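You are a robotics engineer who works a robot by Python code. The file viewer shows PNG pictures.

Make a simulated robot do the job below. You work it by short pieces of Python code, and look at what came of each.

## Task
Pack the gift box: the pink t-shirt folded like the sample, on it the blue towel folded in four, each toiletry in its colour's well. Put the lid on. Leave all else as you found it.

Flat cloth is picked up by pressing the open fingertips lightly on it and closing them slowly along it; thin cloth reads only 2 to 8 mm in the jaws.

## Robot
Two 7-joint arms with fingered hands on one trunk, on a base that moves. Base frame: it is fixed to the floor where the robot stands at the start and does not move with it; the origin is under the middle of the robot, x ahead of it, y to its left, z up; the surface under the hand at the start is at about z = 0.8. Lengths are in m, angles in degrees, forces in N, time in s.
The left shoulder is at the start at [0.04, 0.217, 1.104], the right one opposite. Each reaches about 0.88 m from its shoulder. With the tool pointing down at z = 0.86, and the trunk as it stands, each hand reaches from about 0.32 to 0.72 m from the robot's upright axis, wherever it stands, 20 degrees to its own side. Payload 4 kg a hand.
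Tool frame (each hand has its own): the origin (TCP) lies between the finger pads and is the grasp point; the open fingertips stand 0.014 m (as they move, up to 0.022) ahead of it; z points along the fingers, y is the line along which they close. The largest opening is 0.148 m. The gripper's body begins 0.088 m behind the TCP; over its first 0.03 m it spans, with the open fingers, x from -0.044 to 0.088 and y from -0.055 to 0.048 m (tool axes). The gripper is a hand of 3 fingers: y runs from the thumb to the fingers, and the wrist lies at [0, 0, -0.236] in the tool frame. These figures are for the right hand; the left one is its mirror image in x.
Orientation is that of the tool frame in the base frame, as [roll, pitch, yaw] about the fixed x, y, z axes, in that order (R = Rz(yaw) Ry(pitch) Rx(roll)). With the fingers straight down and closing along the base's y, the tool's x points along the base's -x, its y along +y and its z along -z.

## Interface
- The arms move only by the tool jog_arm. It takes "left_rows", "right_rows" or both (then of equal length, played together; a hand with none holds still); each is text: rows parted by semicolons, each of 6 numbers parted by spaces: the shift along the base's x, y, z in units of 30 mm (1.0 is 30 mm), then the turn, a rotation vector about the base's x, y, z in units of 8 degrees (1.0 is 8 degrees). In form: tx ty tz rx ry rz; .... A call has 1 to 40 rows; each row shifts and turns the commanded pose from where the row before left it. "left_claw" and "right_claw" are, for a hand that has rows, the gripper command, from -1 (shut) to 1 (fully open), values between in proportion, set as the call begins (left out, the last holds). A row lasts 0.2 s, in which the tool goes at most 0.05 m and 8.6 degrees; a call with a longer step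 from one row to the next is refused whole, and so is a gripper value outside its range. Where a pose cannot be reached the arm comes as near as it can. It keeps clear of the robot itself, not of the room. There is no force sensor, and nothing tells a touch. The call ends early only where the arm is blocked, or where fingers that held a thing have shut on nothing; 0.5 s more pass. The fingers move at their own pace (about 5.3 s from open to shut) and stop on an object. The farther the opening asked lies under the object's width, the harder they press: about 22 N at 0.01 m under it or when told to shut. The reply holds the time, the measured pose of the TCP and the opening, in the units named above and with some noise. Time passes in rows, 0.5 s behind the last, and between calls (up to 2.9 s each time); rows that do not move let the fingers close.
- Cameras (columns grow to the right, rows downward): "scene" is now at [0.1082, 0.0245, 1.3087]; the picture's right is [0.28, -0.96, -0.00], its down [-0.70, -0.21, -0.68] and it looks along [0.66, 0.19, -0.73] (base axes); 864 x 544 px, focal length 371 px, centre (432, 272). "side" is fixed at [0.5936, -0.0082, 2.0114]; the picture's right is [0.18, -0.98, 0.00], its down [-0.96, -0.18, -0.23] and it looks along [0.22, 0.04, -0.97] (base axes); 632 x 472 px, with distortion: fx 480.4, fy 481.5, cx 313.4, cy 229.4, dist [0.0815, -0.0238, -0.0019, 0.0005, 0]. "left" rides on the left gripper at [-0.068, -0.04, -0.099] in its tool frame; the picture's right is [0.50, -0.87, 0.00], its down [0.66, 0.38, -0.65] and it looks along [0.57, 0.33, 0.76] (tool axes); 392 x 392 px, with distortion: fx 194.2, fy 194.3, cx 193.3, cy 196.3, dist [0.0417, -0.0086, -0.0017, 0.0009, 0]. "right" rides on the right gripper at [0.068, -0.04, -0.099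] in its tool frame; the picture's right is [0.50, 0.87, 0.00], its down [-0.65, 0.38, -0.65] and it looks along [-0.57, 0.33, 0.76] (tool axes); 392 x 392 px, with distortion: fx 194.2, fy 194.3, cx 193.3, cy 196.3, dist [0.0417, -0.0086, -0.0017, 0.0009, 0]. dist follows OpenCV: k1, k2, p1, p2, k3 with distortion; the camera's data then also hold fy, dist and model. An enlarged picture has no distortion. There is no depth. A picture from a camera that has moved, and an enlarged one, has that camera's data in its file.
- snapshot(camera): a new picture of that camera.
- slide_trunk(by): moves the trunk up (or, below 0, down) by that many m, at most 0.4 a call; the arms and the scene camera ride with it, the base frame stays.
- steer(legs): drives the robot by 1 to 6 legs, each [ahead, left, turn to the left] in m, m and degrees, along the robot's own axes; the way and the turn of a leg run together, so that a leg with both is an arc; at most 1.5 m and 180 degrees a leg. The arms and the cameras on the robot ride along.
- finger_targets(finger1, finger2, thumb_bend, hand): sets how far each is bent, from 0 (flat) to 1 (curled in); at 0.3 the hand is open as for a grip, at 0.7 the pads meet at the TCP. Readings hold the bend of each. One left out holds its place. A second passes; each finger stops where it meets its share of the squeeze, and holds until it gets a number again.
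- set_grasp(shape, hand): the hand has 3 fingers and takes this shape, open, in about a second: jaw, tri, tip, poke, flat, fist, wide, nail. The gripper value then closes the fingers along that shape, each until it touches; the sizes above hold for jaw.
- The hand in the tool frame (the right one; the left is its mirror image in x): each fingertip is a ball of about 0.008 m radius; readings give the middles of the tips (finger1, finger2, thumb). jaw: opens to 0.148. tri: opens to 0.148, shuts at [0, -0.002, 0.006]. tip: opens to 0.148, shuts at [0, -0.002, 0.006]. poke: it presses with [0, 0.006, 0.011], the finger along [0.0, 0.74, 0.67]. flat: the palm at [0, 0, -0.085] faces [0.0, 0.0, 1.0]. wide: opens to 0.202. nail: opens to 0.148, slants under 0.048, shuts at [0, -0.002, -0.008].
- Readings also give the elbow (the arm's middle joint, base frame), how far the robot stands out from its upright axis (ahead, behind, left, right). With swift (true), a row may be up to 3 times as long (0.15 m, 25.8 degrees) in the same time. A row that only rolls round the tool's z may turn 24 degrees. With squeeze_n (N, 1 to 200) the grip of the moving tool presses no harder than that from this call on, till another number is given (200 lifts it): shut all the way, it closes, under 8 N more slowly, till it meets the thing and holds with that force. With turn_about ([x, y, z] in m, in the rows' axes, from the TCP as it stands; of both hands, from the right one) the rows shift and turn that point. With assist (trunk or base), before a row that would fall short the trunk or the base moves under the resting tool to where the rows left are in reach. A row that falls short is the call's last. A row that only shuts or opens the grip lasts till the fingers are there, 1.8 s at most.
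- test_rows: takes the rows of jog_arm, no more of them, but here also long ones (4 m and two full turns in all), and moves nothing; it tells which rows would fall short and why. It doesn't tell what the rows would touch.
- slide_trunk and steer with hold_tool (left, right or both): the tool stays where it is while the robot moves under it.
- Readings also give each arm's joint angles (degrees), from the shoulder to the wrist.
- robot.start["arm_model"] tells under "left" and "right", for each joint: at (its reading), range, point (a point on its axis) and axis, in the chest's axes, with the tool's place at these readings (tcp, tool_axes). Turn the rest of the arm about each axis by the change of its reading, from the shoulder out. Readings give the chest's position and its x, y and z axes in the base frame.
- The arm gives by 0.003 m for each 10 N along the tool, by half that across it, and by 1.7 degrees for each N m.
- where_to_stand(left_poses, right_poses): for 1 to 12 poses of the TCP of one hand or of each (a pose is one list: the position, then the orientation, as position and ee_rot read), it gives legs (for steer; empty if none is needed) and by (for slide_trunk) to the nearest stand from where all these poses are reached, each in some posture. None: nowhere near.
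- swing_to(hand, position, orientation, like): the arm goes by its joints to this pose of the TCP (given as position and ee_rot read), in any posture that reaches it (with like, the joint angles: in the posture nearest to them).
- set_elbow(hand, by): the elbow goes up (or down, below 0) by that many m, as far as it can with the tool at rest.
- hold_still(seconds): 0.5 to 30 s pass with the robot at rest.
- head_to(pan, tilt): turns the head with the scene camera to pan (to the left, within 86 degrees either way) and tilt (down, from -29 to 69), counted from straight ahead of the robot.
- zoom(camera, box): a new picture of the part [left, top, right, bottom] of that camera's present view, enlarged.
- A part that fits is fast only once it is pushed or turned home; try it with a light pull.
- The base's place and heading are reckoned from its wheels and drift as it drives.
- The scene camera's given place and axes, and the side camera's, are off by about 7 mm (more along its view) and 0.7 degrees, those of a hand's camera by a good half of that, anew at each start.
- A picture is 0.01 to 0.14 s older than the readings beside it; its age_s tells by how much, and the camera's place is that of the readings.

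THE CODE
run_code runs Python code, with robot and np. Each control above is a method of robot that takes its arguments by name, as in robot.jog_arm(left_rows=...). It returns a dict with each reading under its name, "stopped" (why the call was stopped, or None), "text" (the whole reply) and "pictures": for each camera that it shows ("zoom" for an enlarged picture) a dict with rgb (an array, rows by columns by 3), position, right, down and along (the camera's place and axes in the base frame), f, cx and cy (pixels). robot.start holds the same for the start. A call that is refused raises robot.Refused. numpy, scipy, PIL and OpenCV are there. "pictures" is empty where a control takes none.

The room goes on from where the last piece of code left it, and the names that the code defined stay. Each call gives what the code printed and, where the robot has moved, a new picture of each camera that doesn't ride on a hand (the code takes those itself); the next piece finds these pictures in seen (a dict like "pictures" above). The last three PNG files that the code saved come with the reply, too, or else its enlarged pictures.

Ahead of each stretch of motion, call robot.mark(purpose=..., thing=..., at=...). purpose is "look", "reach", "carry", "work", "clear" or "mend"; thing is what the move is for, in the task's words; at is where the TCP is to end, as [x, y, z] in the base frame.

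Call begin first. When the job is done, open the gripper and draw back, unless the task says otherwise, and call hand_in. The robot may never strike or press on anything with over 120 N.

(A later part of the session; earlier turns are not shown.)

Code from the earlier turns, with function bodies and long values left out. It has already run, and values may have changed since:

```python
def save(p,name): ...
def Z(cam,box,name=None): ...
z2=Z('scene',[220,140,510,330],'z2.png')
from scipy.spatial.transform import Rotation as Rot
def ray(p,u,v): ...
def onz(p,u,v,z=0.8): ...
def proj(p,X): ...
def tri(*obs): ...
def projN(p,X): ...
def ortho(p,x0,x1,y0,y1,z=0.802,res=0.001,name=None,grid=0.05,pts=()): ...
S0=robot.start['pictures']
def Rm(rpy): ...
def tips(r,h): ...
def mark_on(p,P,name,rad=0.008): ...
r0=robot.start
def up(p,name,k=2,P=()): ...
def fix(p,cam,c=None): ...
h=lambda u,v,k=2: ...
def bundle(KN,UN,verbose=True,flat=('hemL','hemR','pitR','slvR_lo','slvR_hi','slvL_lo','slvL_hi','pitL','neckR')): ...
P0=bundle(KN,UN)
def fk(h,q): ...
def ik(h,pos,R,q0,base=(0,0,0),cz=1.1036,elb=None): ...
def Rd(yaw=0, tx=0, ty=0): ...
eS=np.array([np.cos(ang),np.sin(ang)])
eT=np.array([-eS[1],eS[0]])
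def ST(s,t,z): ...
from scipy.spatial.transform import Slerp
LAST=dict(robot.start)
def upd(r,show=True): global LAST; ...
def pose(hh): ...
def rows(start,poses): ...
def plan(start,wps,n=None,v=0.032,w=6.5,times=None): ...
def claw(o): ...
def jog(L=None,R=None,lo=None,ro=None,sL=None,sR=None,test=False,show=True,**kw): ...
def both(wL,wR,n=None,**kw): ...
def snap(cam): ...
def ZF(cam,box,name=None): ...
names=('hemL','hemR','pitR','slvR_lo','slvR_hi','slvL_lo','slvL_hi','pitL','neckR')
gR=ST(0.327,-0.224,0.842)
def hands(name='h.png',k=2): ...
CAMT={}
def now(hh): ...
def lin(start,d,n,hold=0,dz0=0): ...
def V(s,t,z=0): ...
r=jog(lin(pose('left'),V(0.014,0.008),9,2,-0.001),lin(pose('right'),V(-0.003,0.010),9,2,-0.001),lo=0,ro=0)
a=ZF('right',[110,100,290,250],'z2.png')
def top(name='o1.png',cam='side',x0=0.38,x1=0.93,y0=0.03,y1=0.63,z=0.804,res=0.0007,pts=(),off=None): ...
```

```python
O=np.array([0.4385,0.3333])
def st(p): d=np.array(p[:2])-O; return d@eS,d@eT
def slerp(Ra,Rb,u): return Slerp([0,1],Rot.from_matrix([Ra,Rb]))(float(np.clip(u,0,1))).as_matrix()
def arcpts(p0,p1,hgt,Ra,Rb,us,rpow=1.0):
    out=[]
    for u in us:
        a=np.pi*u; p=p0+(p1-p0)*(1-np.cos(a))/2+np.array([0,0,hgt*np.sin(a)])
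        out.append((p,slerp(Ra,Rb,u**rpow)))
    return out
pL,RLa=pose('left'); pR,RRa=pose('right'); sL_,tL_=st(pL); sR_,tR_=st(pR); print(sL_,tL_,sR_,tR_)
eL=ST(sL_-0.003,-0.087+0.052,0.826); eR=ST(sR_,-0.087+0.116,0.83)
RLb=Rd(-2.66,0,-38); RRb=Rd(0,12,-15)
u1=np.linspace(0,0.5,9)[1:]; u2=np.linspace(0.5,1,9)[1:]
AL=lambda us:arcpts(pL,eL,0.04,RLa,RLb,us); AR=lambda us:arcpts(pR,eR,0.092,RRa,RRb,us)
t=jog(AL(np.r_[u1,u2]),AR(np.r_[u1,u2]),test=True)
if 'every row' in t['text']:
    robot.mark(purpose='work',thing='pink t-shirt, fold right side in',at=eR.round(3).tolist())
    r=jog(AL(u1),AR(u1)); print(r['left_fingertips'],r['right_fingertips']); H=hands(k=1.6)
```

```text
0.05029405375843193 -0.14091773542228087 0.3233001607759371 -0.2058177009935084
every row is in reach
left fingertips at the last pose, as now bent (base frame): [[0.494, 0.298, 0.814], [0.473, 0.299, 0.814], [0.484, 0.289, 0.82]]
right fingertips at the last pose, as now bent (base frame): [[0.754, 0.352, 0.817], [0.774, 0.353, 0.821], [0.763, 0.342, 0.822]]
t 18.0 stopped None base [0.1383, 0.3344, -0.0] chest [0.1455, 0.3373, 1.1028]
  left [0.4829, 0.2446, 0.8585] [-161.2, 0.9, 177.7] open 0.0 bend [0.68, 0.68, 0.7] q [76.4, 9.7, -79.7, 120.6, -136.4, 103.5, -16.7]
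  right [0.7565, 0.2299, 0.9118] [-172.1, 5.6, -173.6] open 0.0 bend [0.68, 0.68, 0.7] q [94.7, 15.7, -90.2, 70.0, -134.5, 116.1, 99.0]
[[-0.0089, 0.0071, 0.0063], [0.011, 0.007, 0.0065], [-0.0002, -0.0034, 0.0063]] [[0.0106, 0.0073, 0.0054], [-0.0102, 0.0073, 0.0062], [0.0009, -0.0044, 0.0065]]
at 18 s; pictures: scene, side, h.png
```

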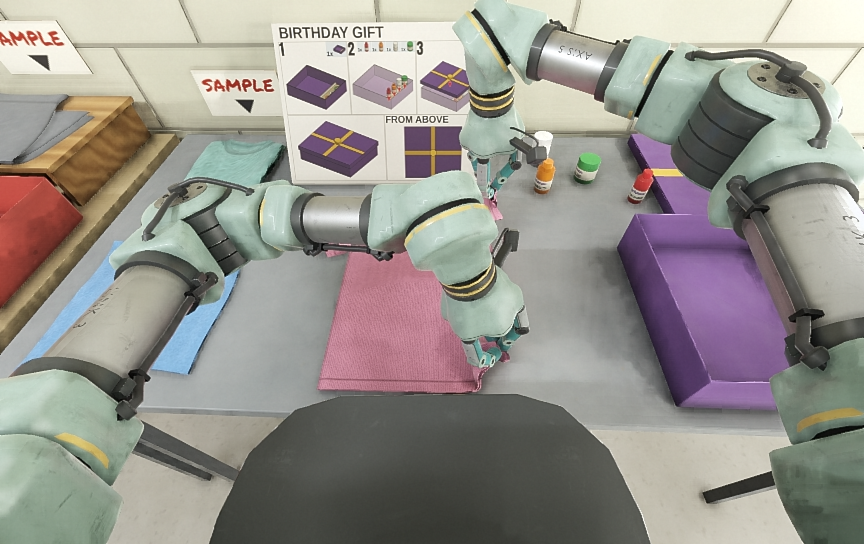

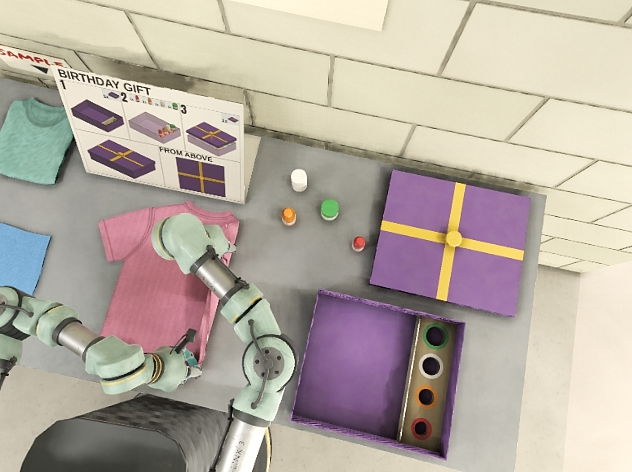

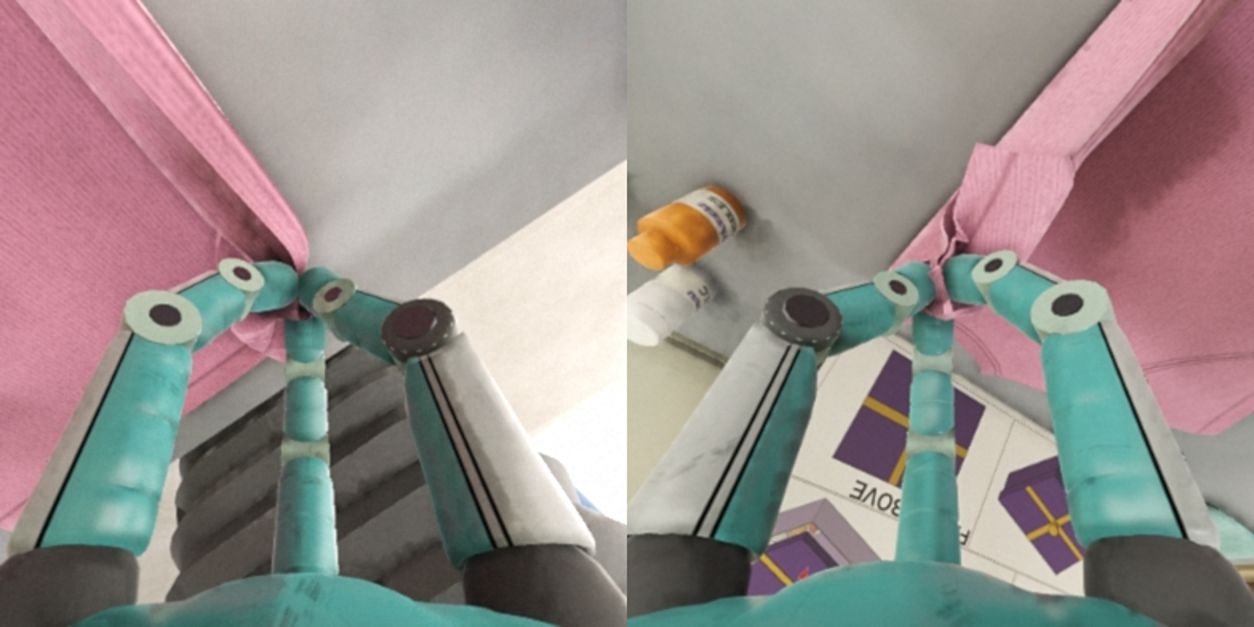

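```python
r=jog(AL(u2),AR(u2)); H=hands(k=1.6)
top(pts=[ST(s,t,0) for s in (0,0.1,0.2,0.3,0.4) for t in (-0.087,0.087)]);
```

```text
t 21.0 stopped None base [0.1383, 0.3344, 0.1] chest [0.1451, 0.3392, 1.1046]
  left [0.4845, 0.2978, 0.8262] [-141.6, 1.5, 177.8] open 0.0 bend [0.68, 0.68, 0.7] q [57.1, 29.5, -70.7, 130.4, -137.1, 83.8, -24.6]
  right [0.7632, 0.3477, 0.8301] [-164.5, 12.0, -178.2] open 0.0 bend [0.68, 0.68, 0.7] q [87.0, -5.6, -95.3, 53.1, -143.8, 110.7, 113.6]
at 21 s; pictures: scene, side, h.png, o1.png
```

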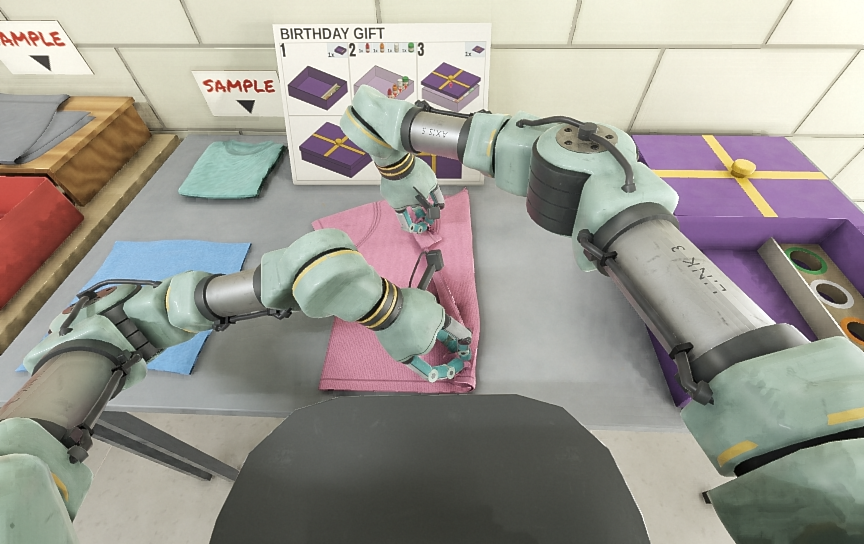

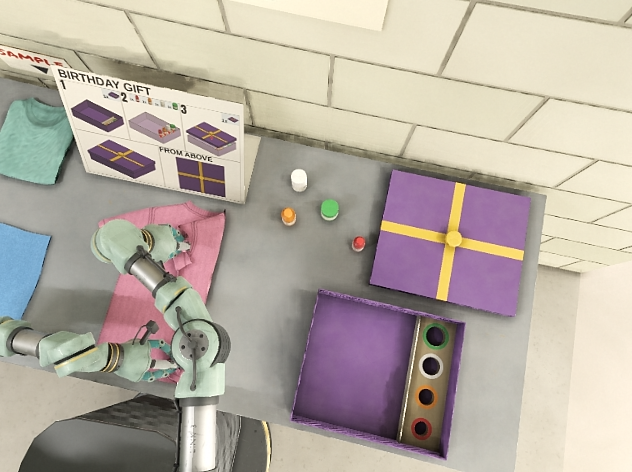

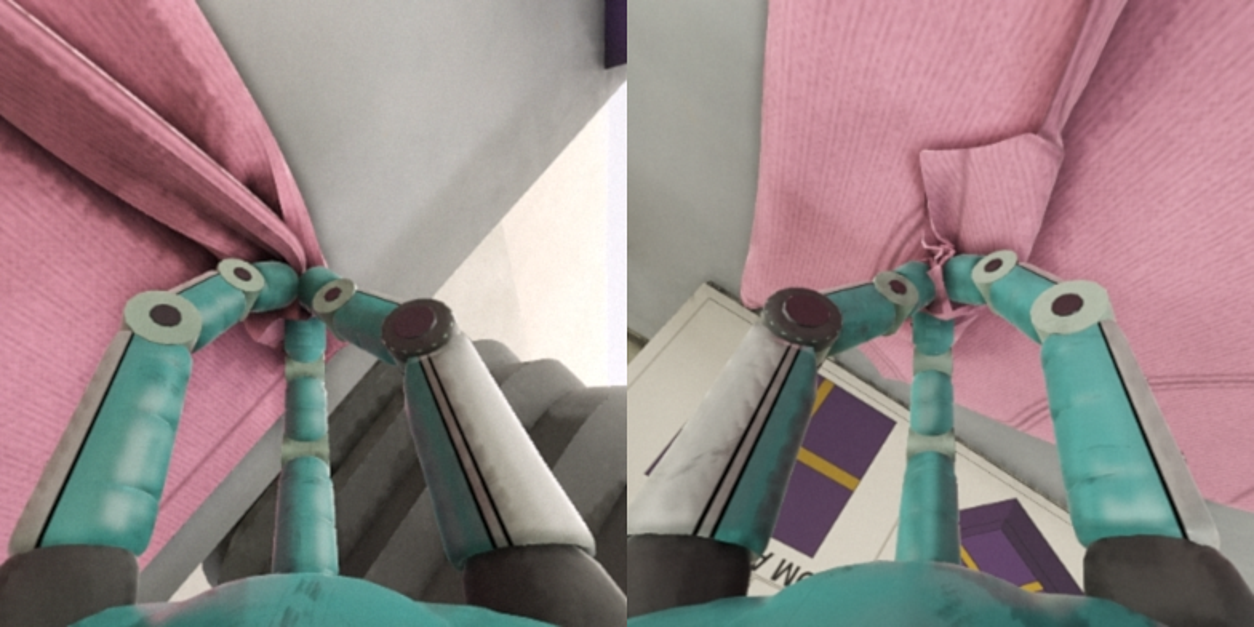

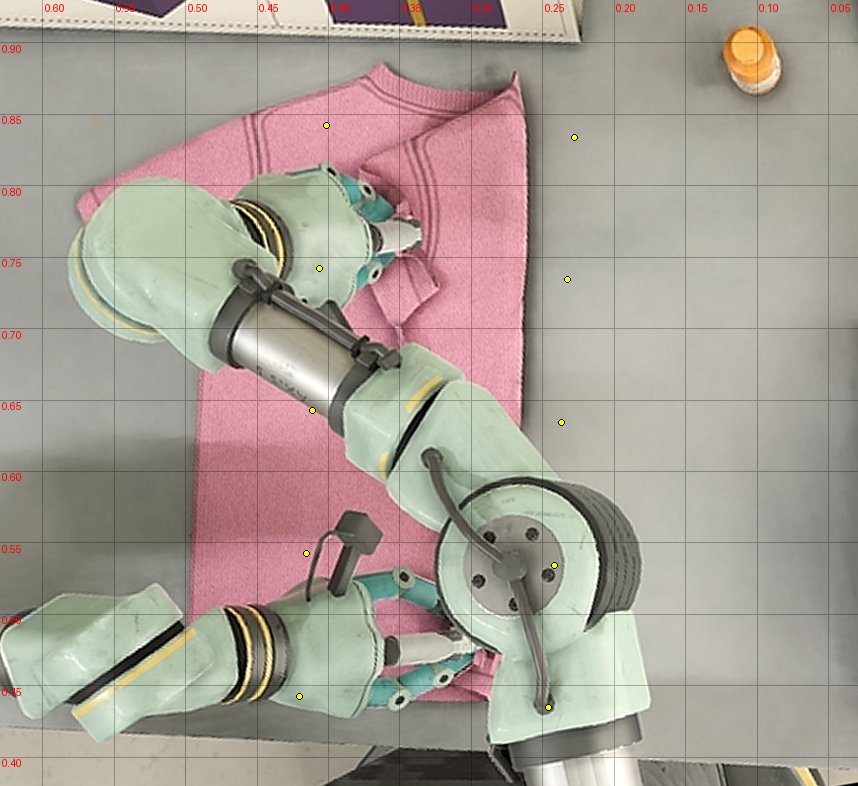

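```python
def W(s,t,h): return ST(s,t,0.8163+h)
robot.mark(purpose='mend',thing='pink t-shirt, bring the right fold back to its line',at=W(0.323,-0.105,0.10).round(3).tolist())
wL=[(W(0.048,-0.05,0.045),Rd(-2.66,0,-30)),(W(0.048,-0.075,0.062),Rd(-2.66,0,-20)),(W(0.048,-0.112,0.036),Rd(-2.66,0,-12))]
wR=[(W(0.323,-0.015,0.085),Rd(2,9,-12)),(W(0.323,-0.06,0.132),Rd(4,6,-8)),(W(0.323,-0.108,0.098),Rd(4,6,-6))]
L,R=both(wL,wR,n=14,times=[1,0.9,0.8])
r=jog(L,R); H=hands(k=1.6)
top(pts=[ST(s,t,0) for s in (0,0.1,0.2,0.3,0.4) for t in (-0.087,0.087)]);
```

```text
t 24.9 stopped None base [0.1383, 0.3344, 0.1] chest [0.1456, 0.3374, 1.1045]
  left [0.4809, 0.2174, 0.8523] [-168.0, 0.5, 177.4] open 0.0 bend [0.68, 0.68, 0.7] q [79.8, 1.7, -83.7, 112.7, -135.5, 106.9, -17.2]
  right [0.7564, 0.21, 0.9143] [-173.5, 5.4, -175.9] open 0.0 bend [0.68, 0.68, 0.7] q [95.1, 18.7, -90.5, 71.2, -132.5, 114.9, 100.3]
at 25 s; pictures: scene, side, h.png, o1.png
```

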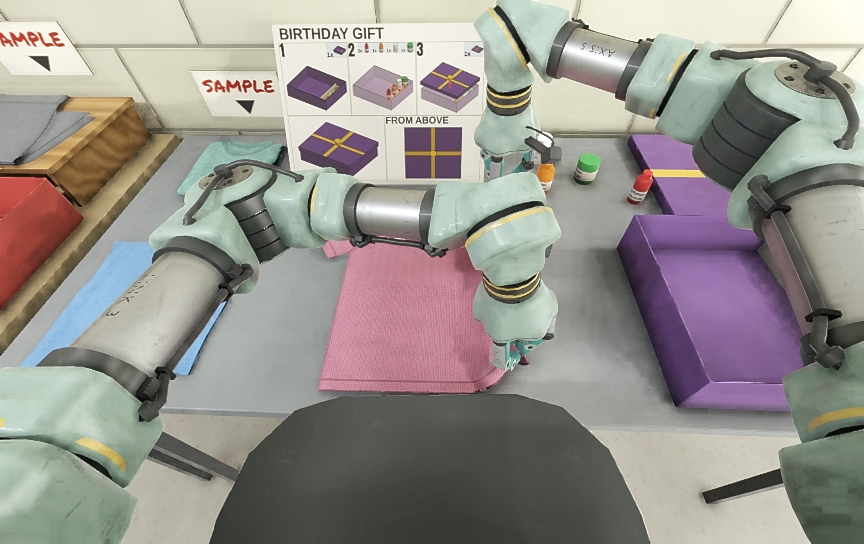

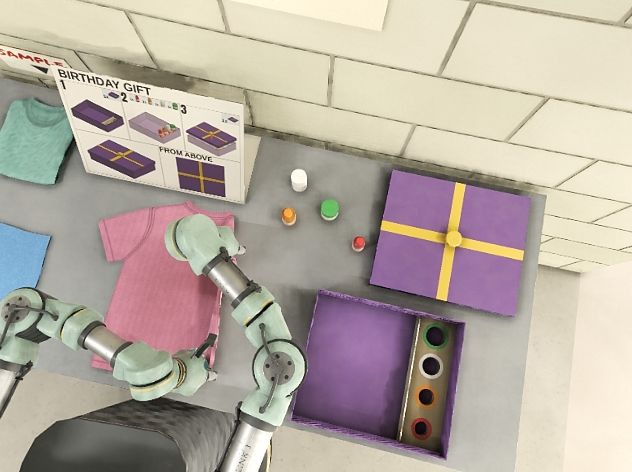

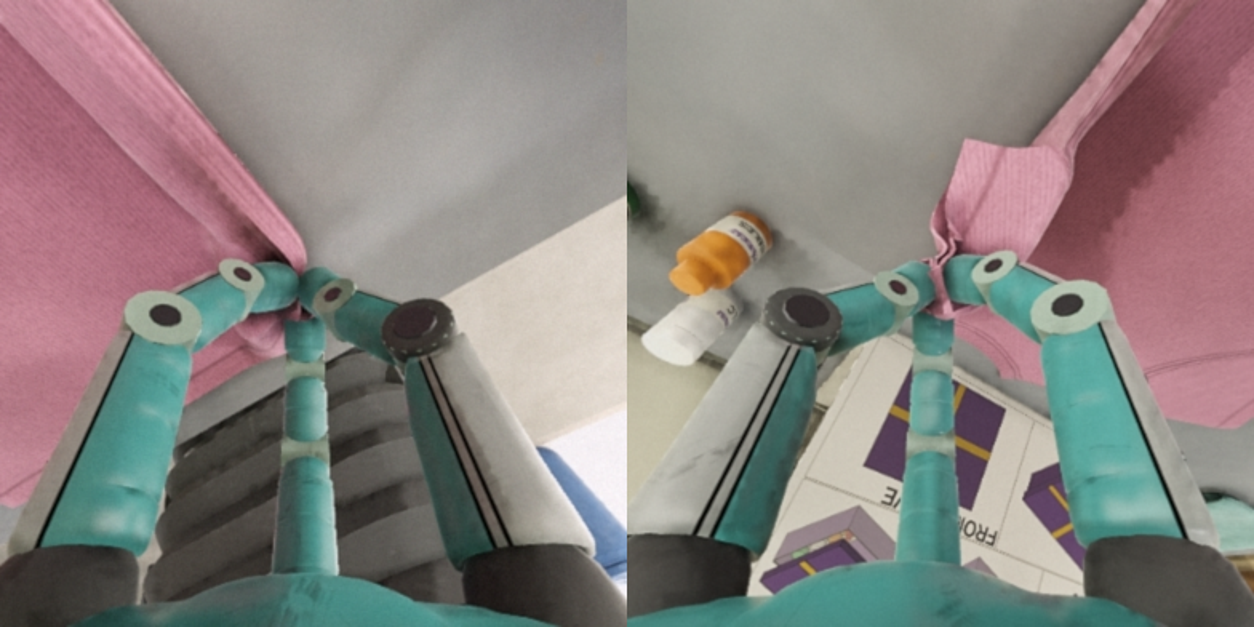

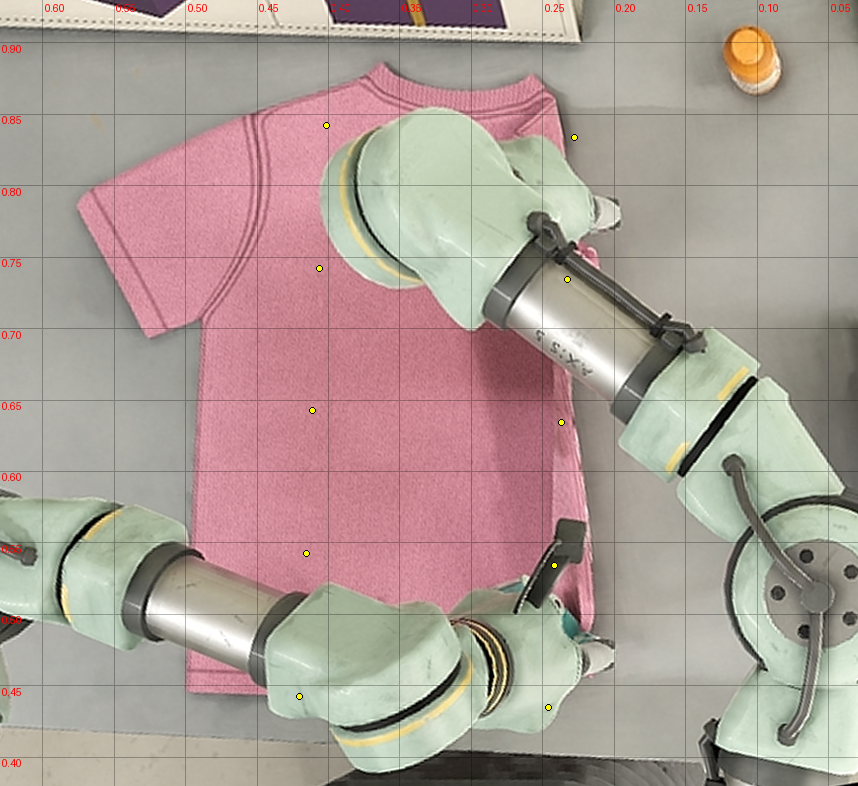

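```python
robot.mark(purpose='work',thing='pink t-shirt, fold right side in',at=W(0.323,-0.006,0.013).round(3).tolist())
wL=[(W(0.044,-0.09,0.036),Rd(-2.66,0,-28)),(W(0.042,-0.06,0.016),Rd(-2.66,0,-46))]
wR=[(W(0.323,-0.08,0.082),Rd(2,8,-12)),(W(0.323,-0.006,0.013),Rd(0,12,-24))]
L,R=both(wL,wR,n=12,times=[0.4,1])
t=jog(L,R,test=True)
if 'every row' in t['text']:
    r=jog(L,R); H=hands(k=1.6)
    GR=lambda:[ST(s,t,0) for s in (0,0.1,0.2,0.3,0.4) for t in (-0.087,0.087)]
    top(pts=GR()); a=ZF('scene',[330,170,540,410],'z1.png')
```

```text
every row is in reach
left fingertips at the last pose, as now bent (base frame): [[0.487, 0.271, 0.823], [0.467, 0.272, 0.822], [0.478, 0.263, 0.83]]
right fingertips at the last pose, as now bent (base frame): [[0.752, 0.316, 0.819], [0.772, 0.318, 0.823], [0.762, 0.307, 0.825]]
t 28.6 stopped None base [0.1383, 0.3344, 0.1] chest [0.1452, 0.3391, 1.1049]
  left [0.4775, 0.271, 0.8324] [-134.0, 2.0, 178.3] open 0.0 bend [0.68, 0.68, 0.7] q [52.3, 28.3, -68.8, 130.8, -138.5, 77.2, -23.0]
  right [0.7609, 0.313, 0.8292] [-155.9, 11.7, -177.4] open 0.0 bend [0.68, 0.68, 0.7] q [90.2, -6.2, -105.9, 53.3, -139.5, 112.0, 114.0]
at 29 s; pictures: scene, side, h.png, o1.png, z1.png
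```

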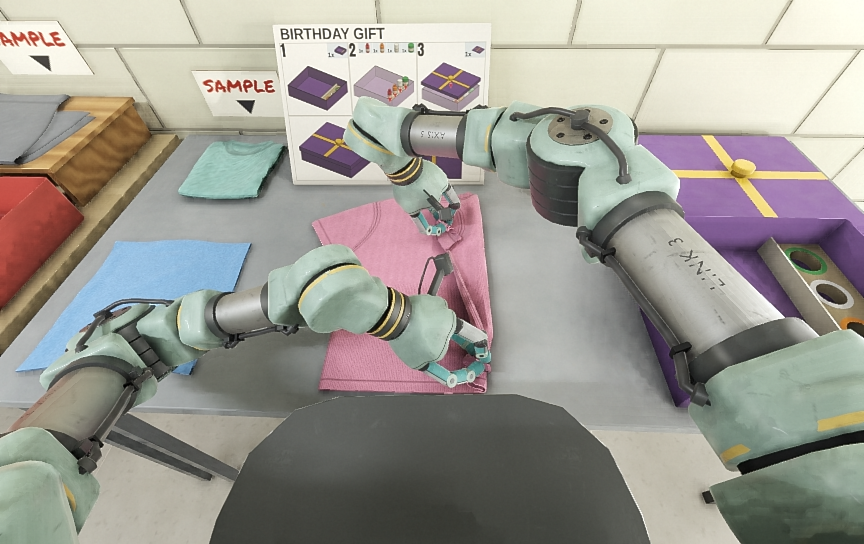

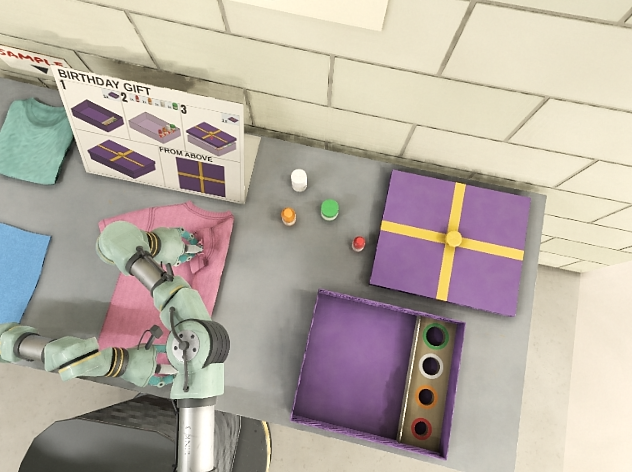

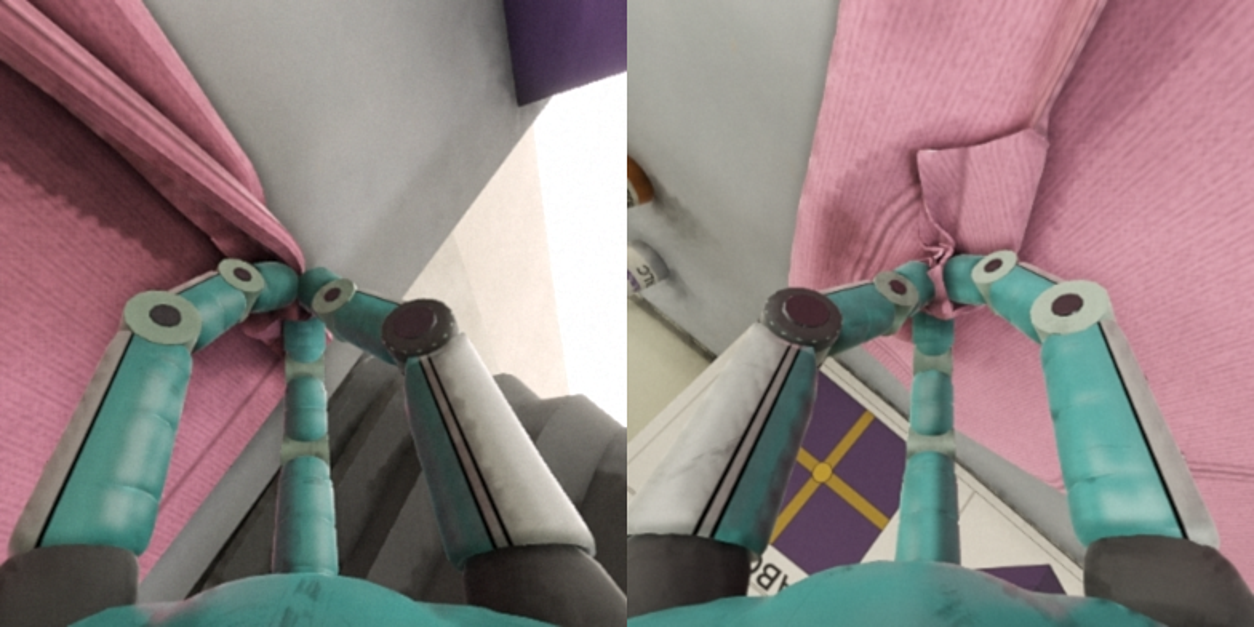

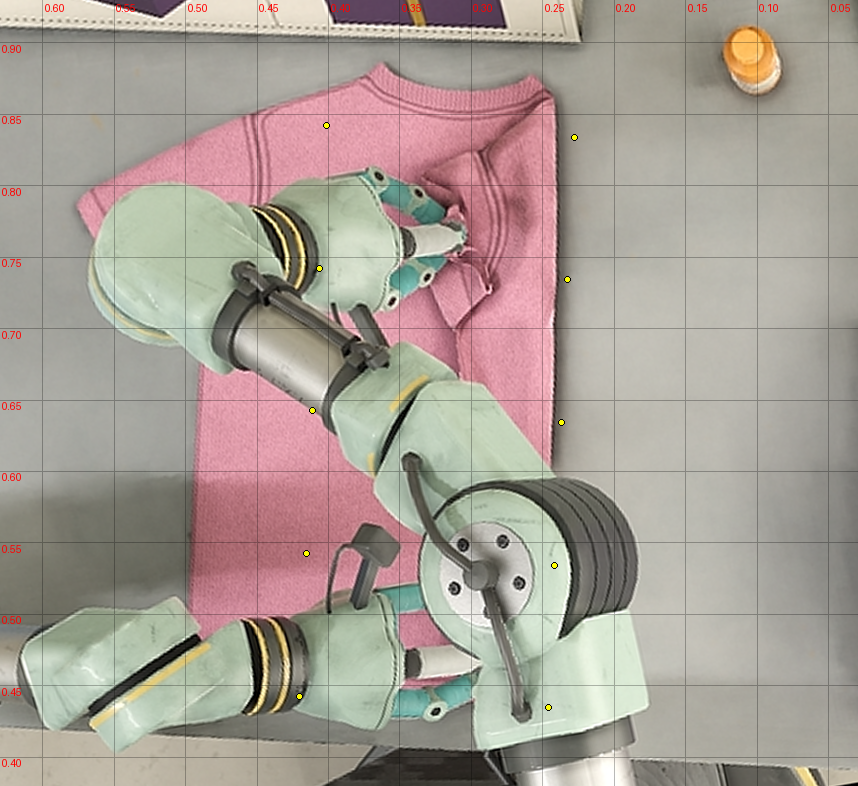

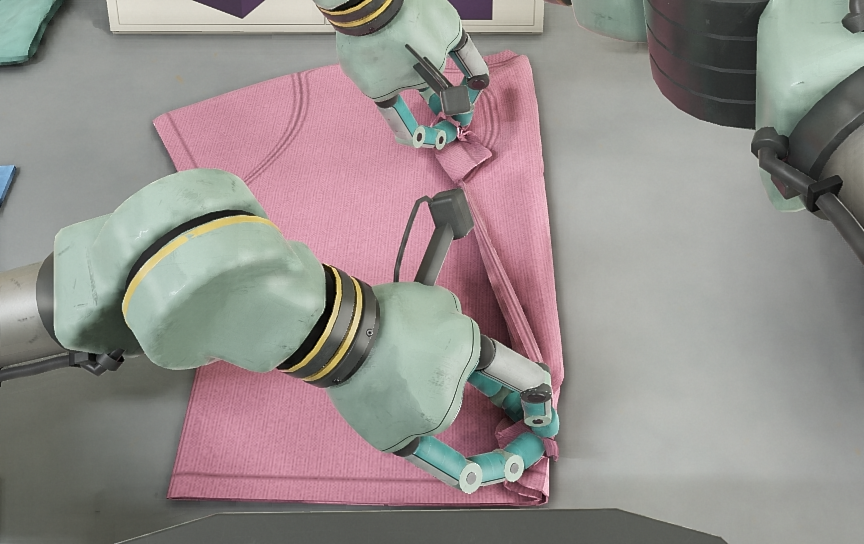

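```python
robot.mark(purpose='clear',thing='pink t-shirt',at=(pose('right')[0]+V(0,0.008,0.008)).round(3).tolist())
r=jog(lin(pose('left'),V(0,0.008,0.005),8),lin(pose('right'),V(0,0.008,0.008),8),lo=0.045,ro=0.045)
H=hands(k=1.6); top(pts=GR()); a=ZF('scene',[330,170,540,410],'z1.png')
```

```text
t 30.7 stopped None base [0.1383, 0.3344, 0.1] chest [0.1452, 0.3394, 1.1049]
  left [0.4775, 0.2789, 0.8363] [-134.0, 2.0, 178.3] open 0.0448 bend [0.58, 0.58, 0.58] q [52.5, 29.6, -68.2, 131.6, -137.3, 77.2, -23.4]
  right [0.7612, 0.3209, 0.8368] [-155.8, 11.7, -177.4] open 0.0455 bend [0.58, 0.58, 0.58] q [90.9, -7.5, -105.9, 51.7, -139.0, 112.6, 113.1]
at 31 s; pictures: scene, side, h.png, o1.png, z1.png
```

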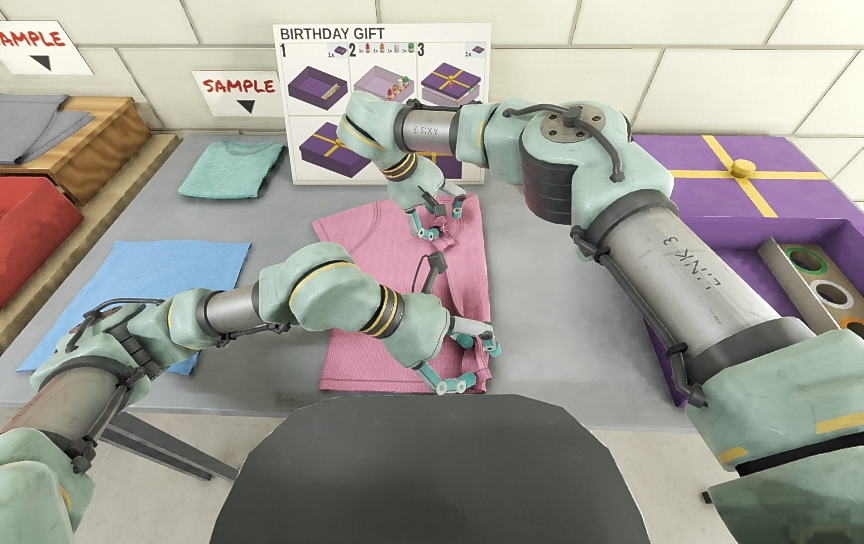

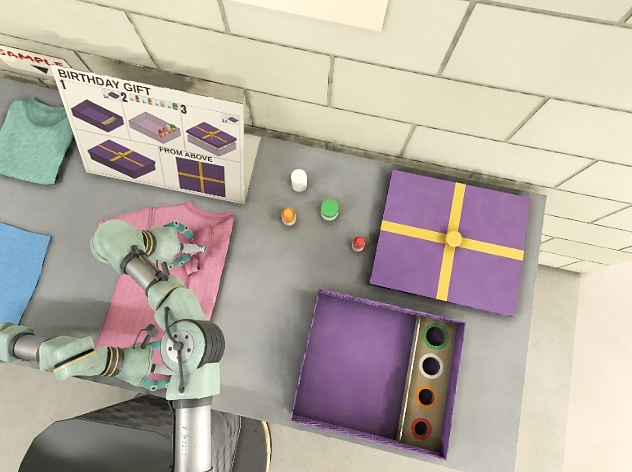

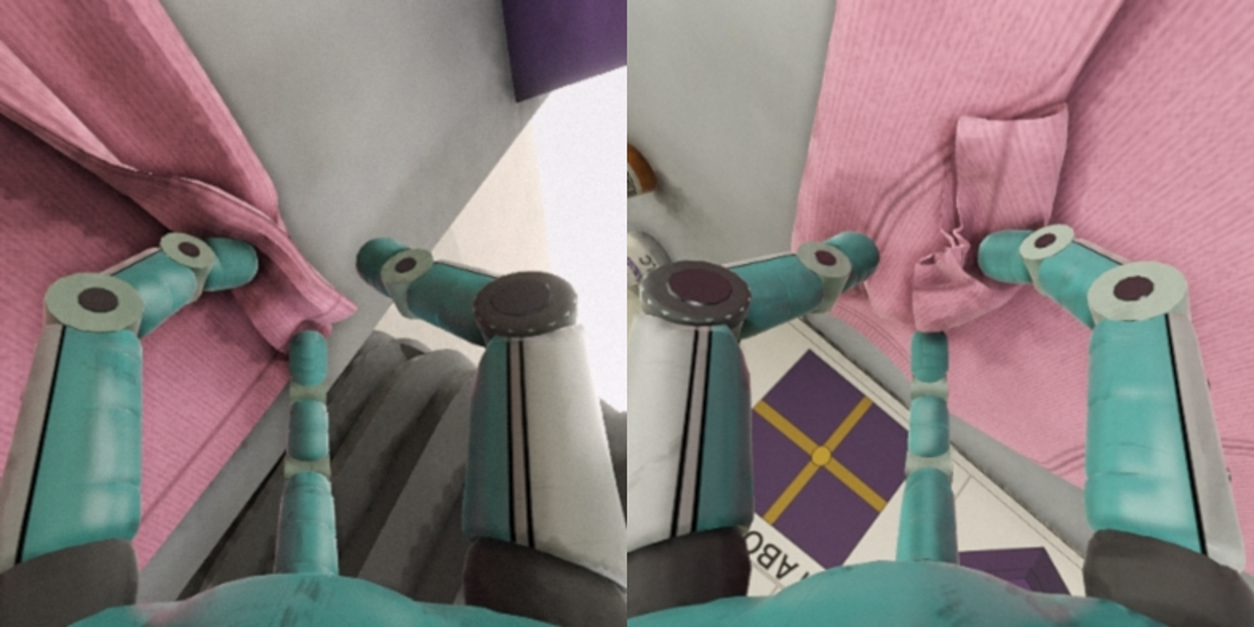

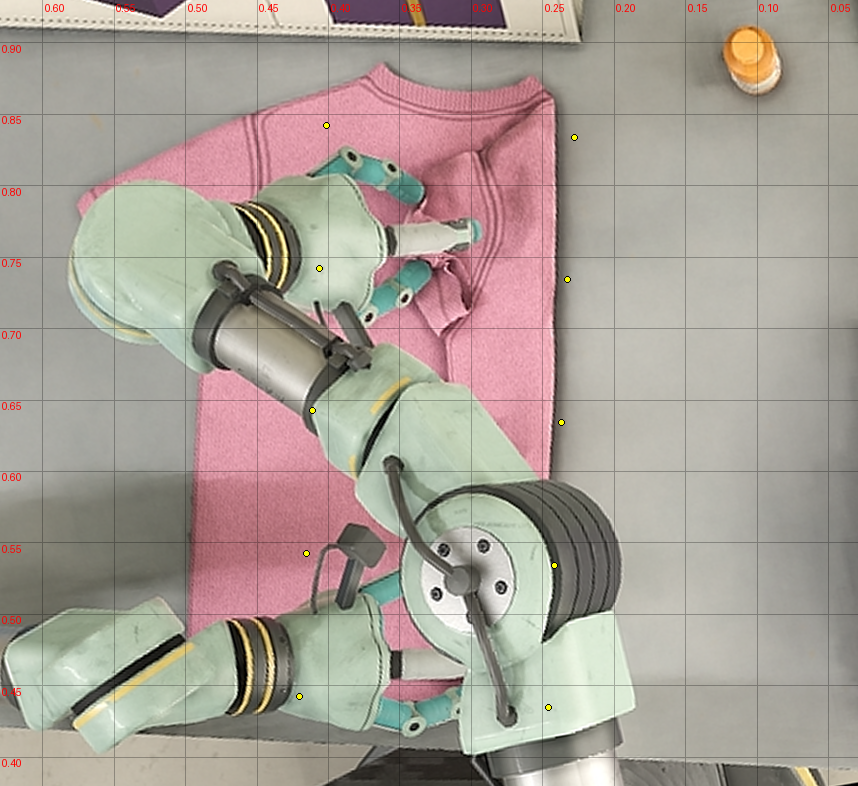

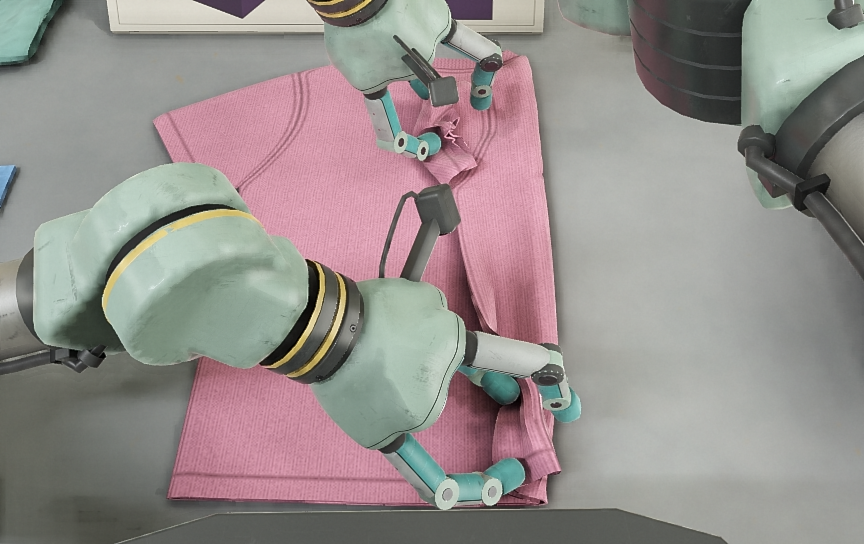

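```python
robot.mark(purpose='work',thing='pink t-shirt, stroke the folded edge flat',at=W(0.323,0.09,0.03).round(3).tolist())
wL=[(W(0.038,-0.052,0.020),Rd(-2.66,0,-18)),(W(0.036,-0.025,0.015),Rd(-2.66,0,0)),(W(0.036,0.03,0.012),Rd(-2.66,0,0)),(W(0.036,0.06,0.04),Rd(-2.66,0,0))]
wR=[(W(0.318,0.006,0.022),Rd(0,10,-10)),(W(0.315,0.03,0.016),Rd(0,10,4)),(W(0.315,0.085,0.013),Rd(0,10,6)),(W(0.31,0.10,0.045),Rd(0,14,8))]
L,R=both(wL,wR,n=17,times=[1,0.9,1,0.7])
t=jog(L,R,test=True)
if 'every row' in t['text']:
    r=jog(L,R); H=hands(k=1.6)
    top(pts=GR()); a=ZF('scene',[330,170,540,410],'z1.png')
```

```text
every row is in reach
left fingertips at the last pose, as now bent (base frame): [[0.504, 0.406, 0.851], [0.451, 0.408, 0.851], [0.476, 0.362, 0.851]]
right fingertips at the last pose, as now bent (base frame): [[0.728, 0.435, 0.852], [0.78, 0.434, 0.865], [0.754, 0.39, 0.852]]
t 34.6 stopped None base [0.1383, 0.3344, 0.1] chest [0.1455, 0.3388, 1.1033]
  left [0.4771, 0.3914, 0.8567] [179.9, -0.2, 177.3] open 0.0444 bend [0.58, 0.58, 0.58] q [85.5, 21.9, -87.0, 130.0, -130.6, 115.1, -23.0]
  right [0.7523, 0.4177, 0.8612] [171.8, 14.1, 178.9] open 0.0455 bend [0.58, 0.58, 0.58] q [85.5, 1.0, -84.4, 66.2, -135.0, 95.7, 126.6]
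at 35 s; pictures: scene, side, h.png, o1.png, z1.png
```

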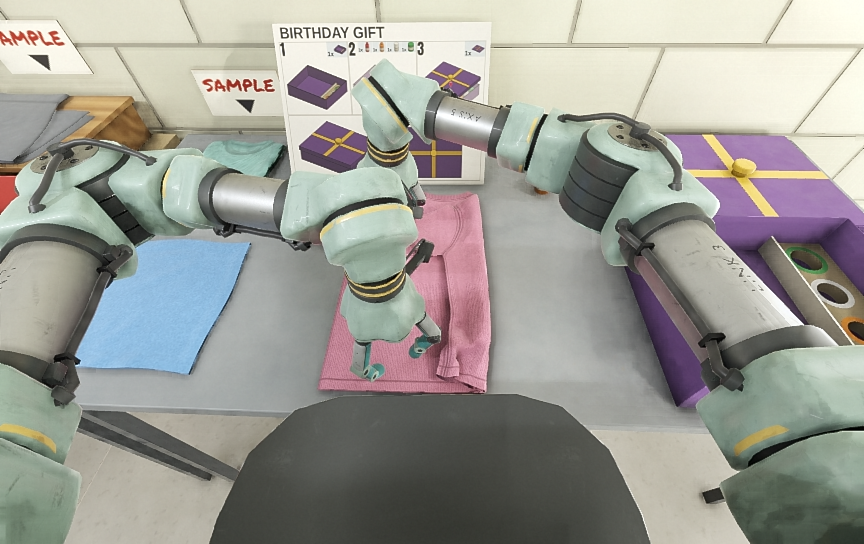

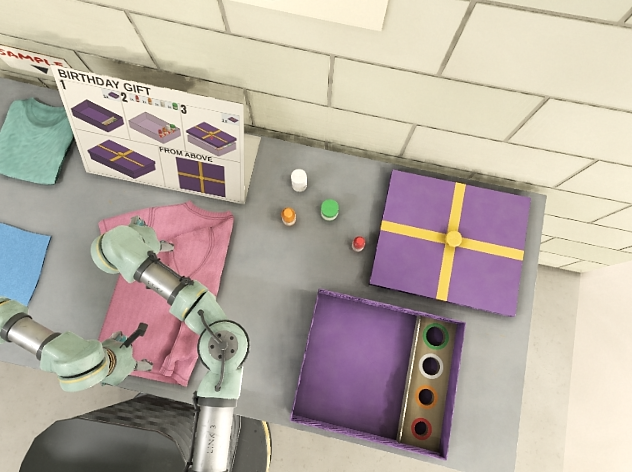

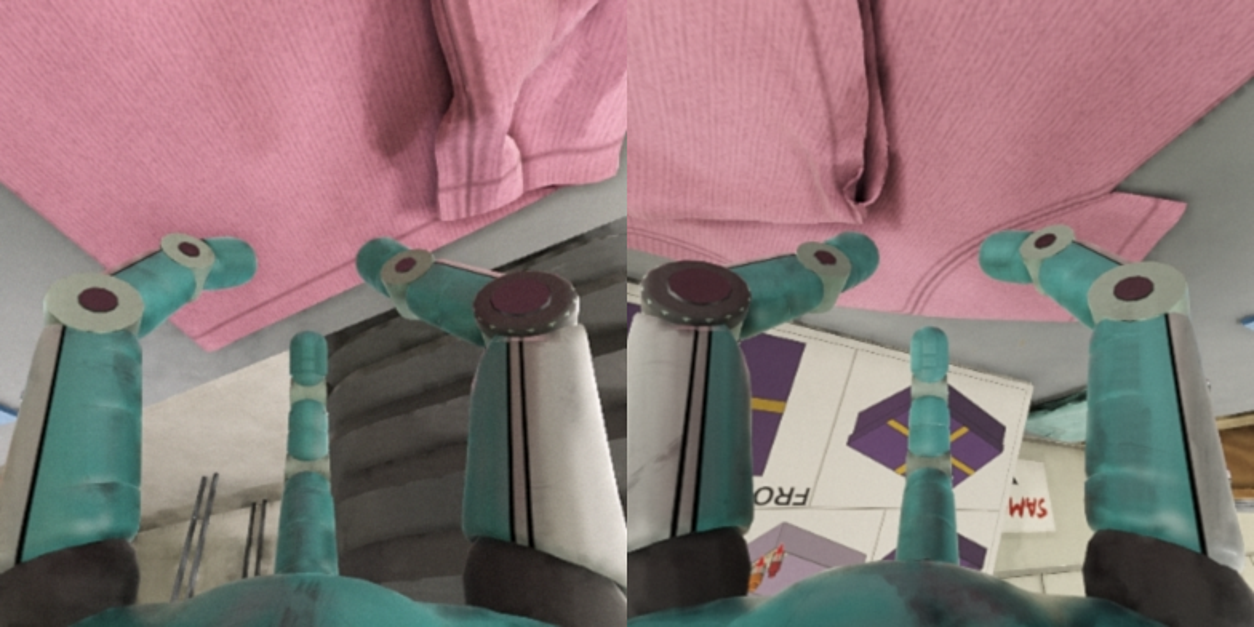

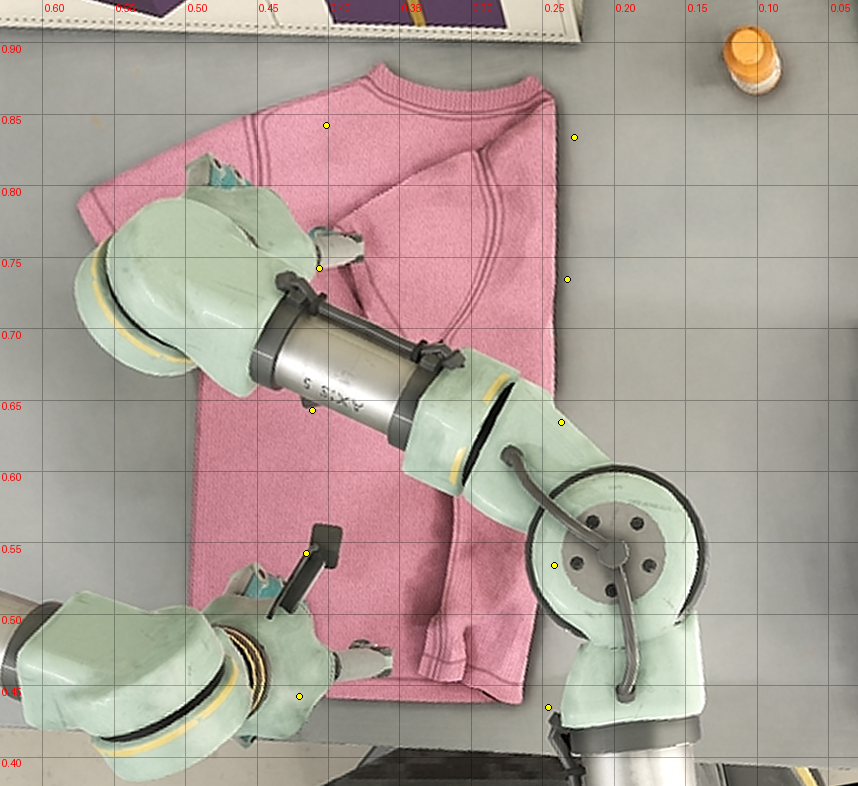

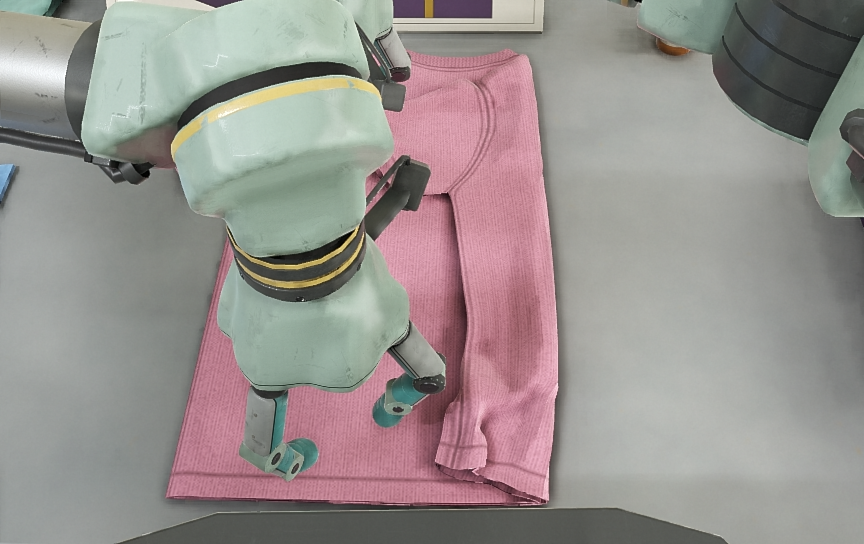

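```python
def segd(a,b,c,d):
    u=np.linspace(0,1,12)[:,None]; A=a+(b-a)*u; B=c+(d-c)*u
    return np.min(np.linalg.norm(A[:,None]-B[None],axis=2))
def clearance(L,R,step=2):
    b=LAST['robot x, y, heading']; c=LAST['chest position']; base=(c[0]-0.005,c[1],b[2])
    q={hh:np.array(LAST[hh+'_joint angles']) for hh in('left','right')}; out=[]
    for i in list(range(0,len(L)-1,step))+[len(L)-1]:
        S={}
        for hh,(p,R_) in (('left',L[i]),('right',R[i])):
            q[hh],e,a,pts=ik(hh,p,R_,q[hh],base,c[2]); camp=p+R_@CAMT[hh][0]
            S[hh]=[(pts[1],pts[3],0.055),(pts[3],pts[3],0.075),(pts[3],pts[5],0.05),(pts[5],pts[5],0.065),(pts[5],p-R_[:,2]*0.04,0.052),(camp,camp,0.022)]
        d=min(segd(a0,a1,b0,b1)-ra-rb for a0,a1,ra in S['left'] for b0,b1,rb in S['right'])
        out.append(round(float(d),3))
    print('clear',out,q['left'].round(0),q['right'].round(0))
gL=W(0.327,0.222,0); RL=Rd(162.7); gR=W(0.031,0.158,0); RR=Rd(177.3)
wL=[(np.array([0.53,0.56,0.89]),Rd(45)),(np.array([0.68,0.61,0.89]),Rd(105)),(gL+[0,0.005,0.045],Rd(155)),(gL+[0,0,0.012],RL)]
wR=[(np.array([0.68,0.33,0.89]),Rd(50,6,0)),(np.array([0.53,0.35,0.89]),Rd(112)),(gR+[0.0,-0.02,0.045],Rd(168)),(gR+[0,0,0.012],RR)]
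L,R=both(wL,wR,n=28,times=[1,1.2,1.1,0.35]); clearance(L,R); t=jog(L,R,test=True)
```

```text
clear [0.074, 0.08, 0.102, 0.131, 0.132, 0.129, 0.136, 0.157, 0.174, 0.175, 0.122, 0.063, 0.04, 0.031, 0.03] [  77.   21.  -69.   56. -150.  120.   64.] [  96.  -12. -103.   98. -112.   89.   -6.]
every row is in reach
left fingertips at the last pose, as now bent (base frame): [[0.746, 0.533, 0.822], [0.797, 0.518, 0.822], [0.785, 0.569, 0.822]]
right fingertips at the last pose, as now bent (base frame): [[0.502, 0.474, 0.823], [0.449, 0.477, 0.823], [0.478, 0.521, 0.823]]
at 35 s; pictures: scene, side
```

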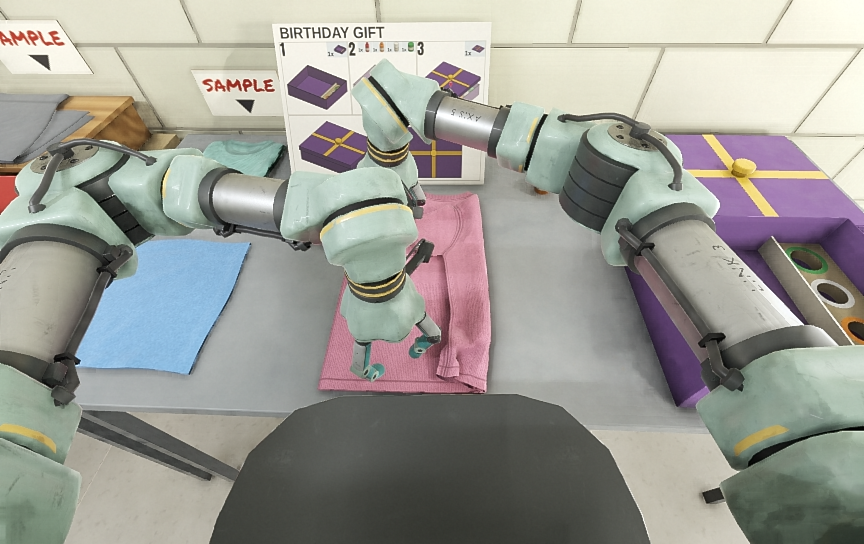

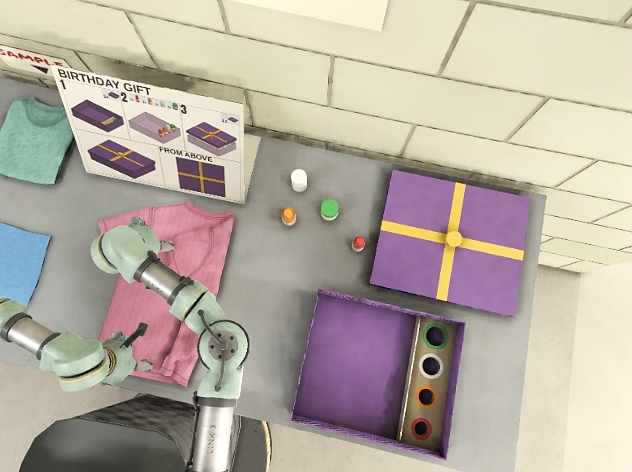

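```python
wL[-1]=(gL+[0,0,-0.002],RL); wR[-1]=(gR+[0,0,-0.002],RR)
L,R=both(wL,wR,n=30,times=[1,1.2,1.0,0.65])
robot.mark(purpose='reach',thing='pink t-shirt, left sleeve and hem corner',at=gL.round(3).tolist())
r=jog(L,R,lo=0.045,ro=0.042); print(gL,gR)
H=hands(k=1.6)
```

```text
t 41.2 stopped None base [0.1383, 0.3344, 0.1] chest [0.1447, 0.3395, 1.1033]
  left [0.776, 0.5395, 0.8163] [179.6, 0.2, -17.3] open 0.0451 bend [0.58, 0.58, 0.58] q [79.0, 22.2, -74.5, 57.1, -142.4, 114.7, 67.7]
  right [0.4764, 0.4903, 0.8163] [179.7, 0.0, -2.7] open 0.0422 bend [0.59, 0.59, 0.59] q [95.3, -12.1, -104.3, 97.7, -112.9, 88.5, -4.4]
[0.7755 0.5399 0.8163] [0.4768 0.4897 0.8163]
at 41 s; pictures: scene, side, h.png
```

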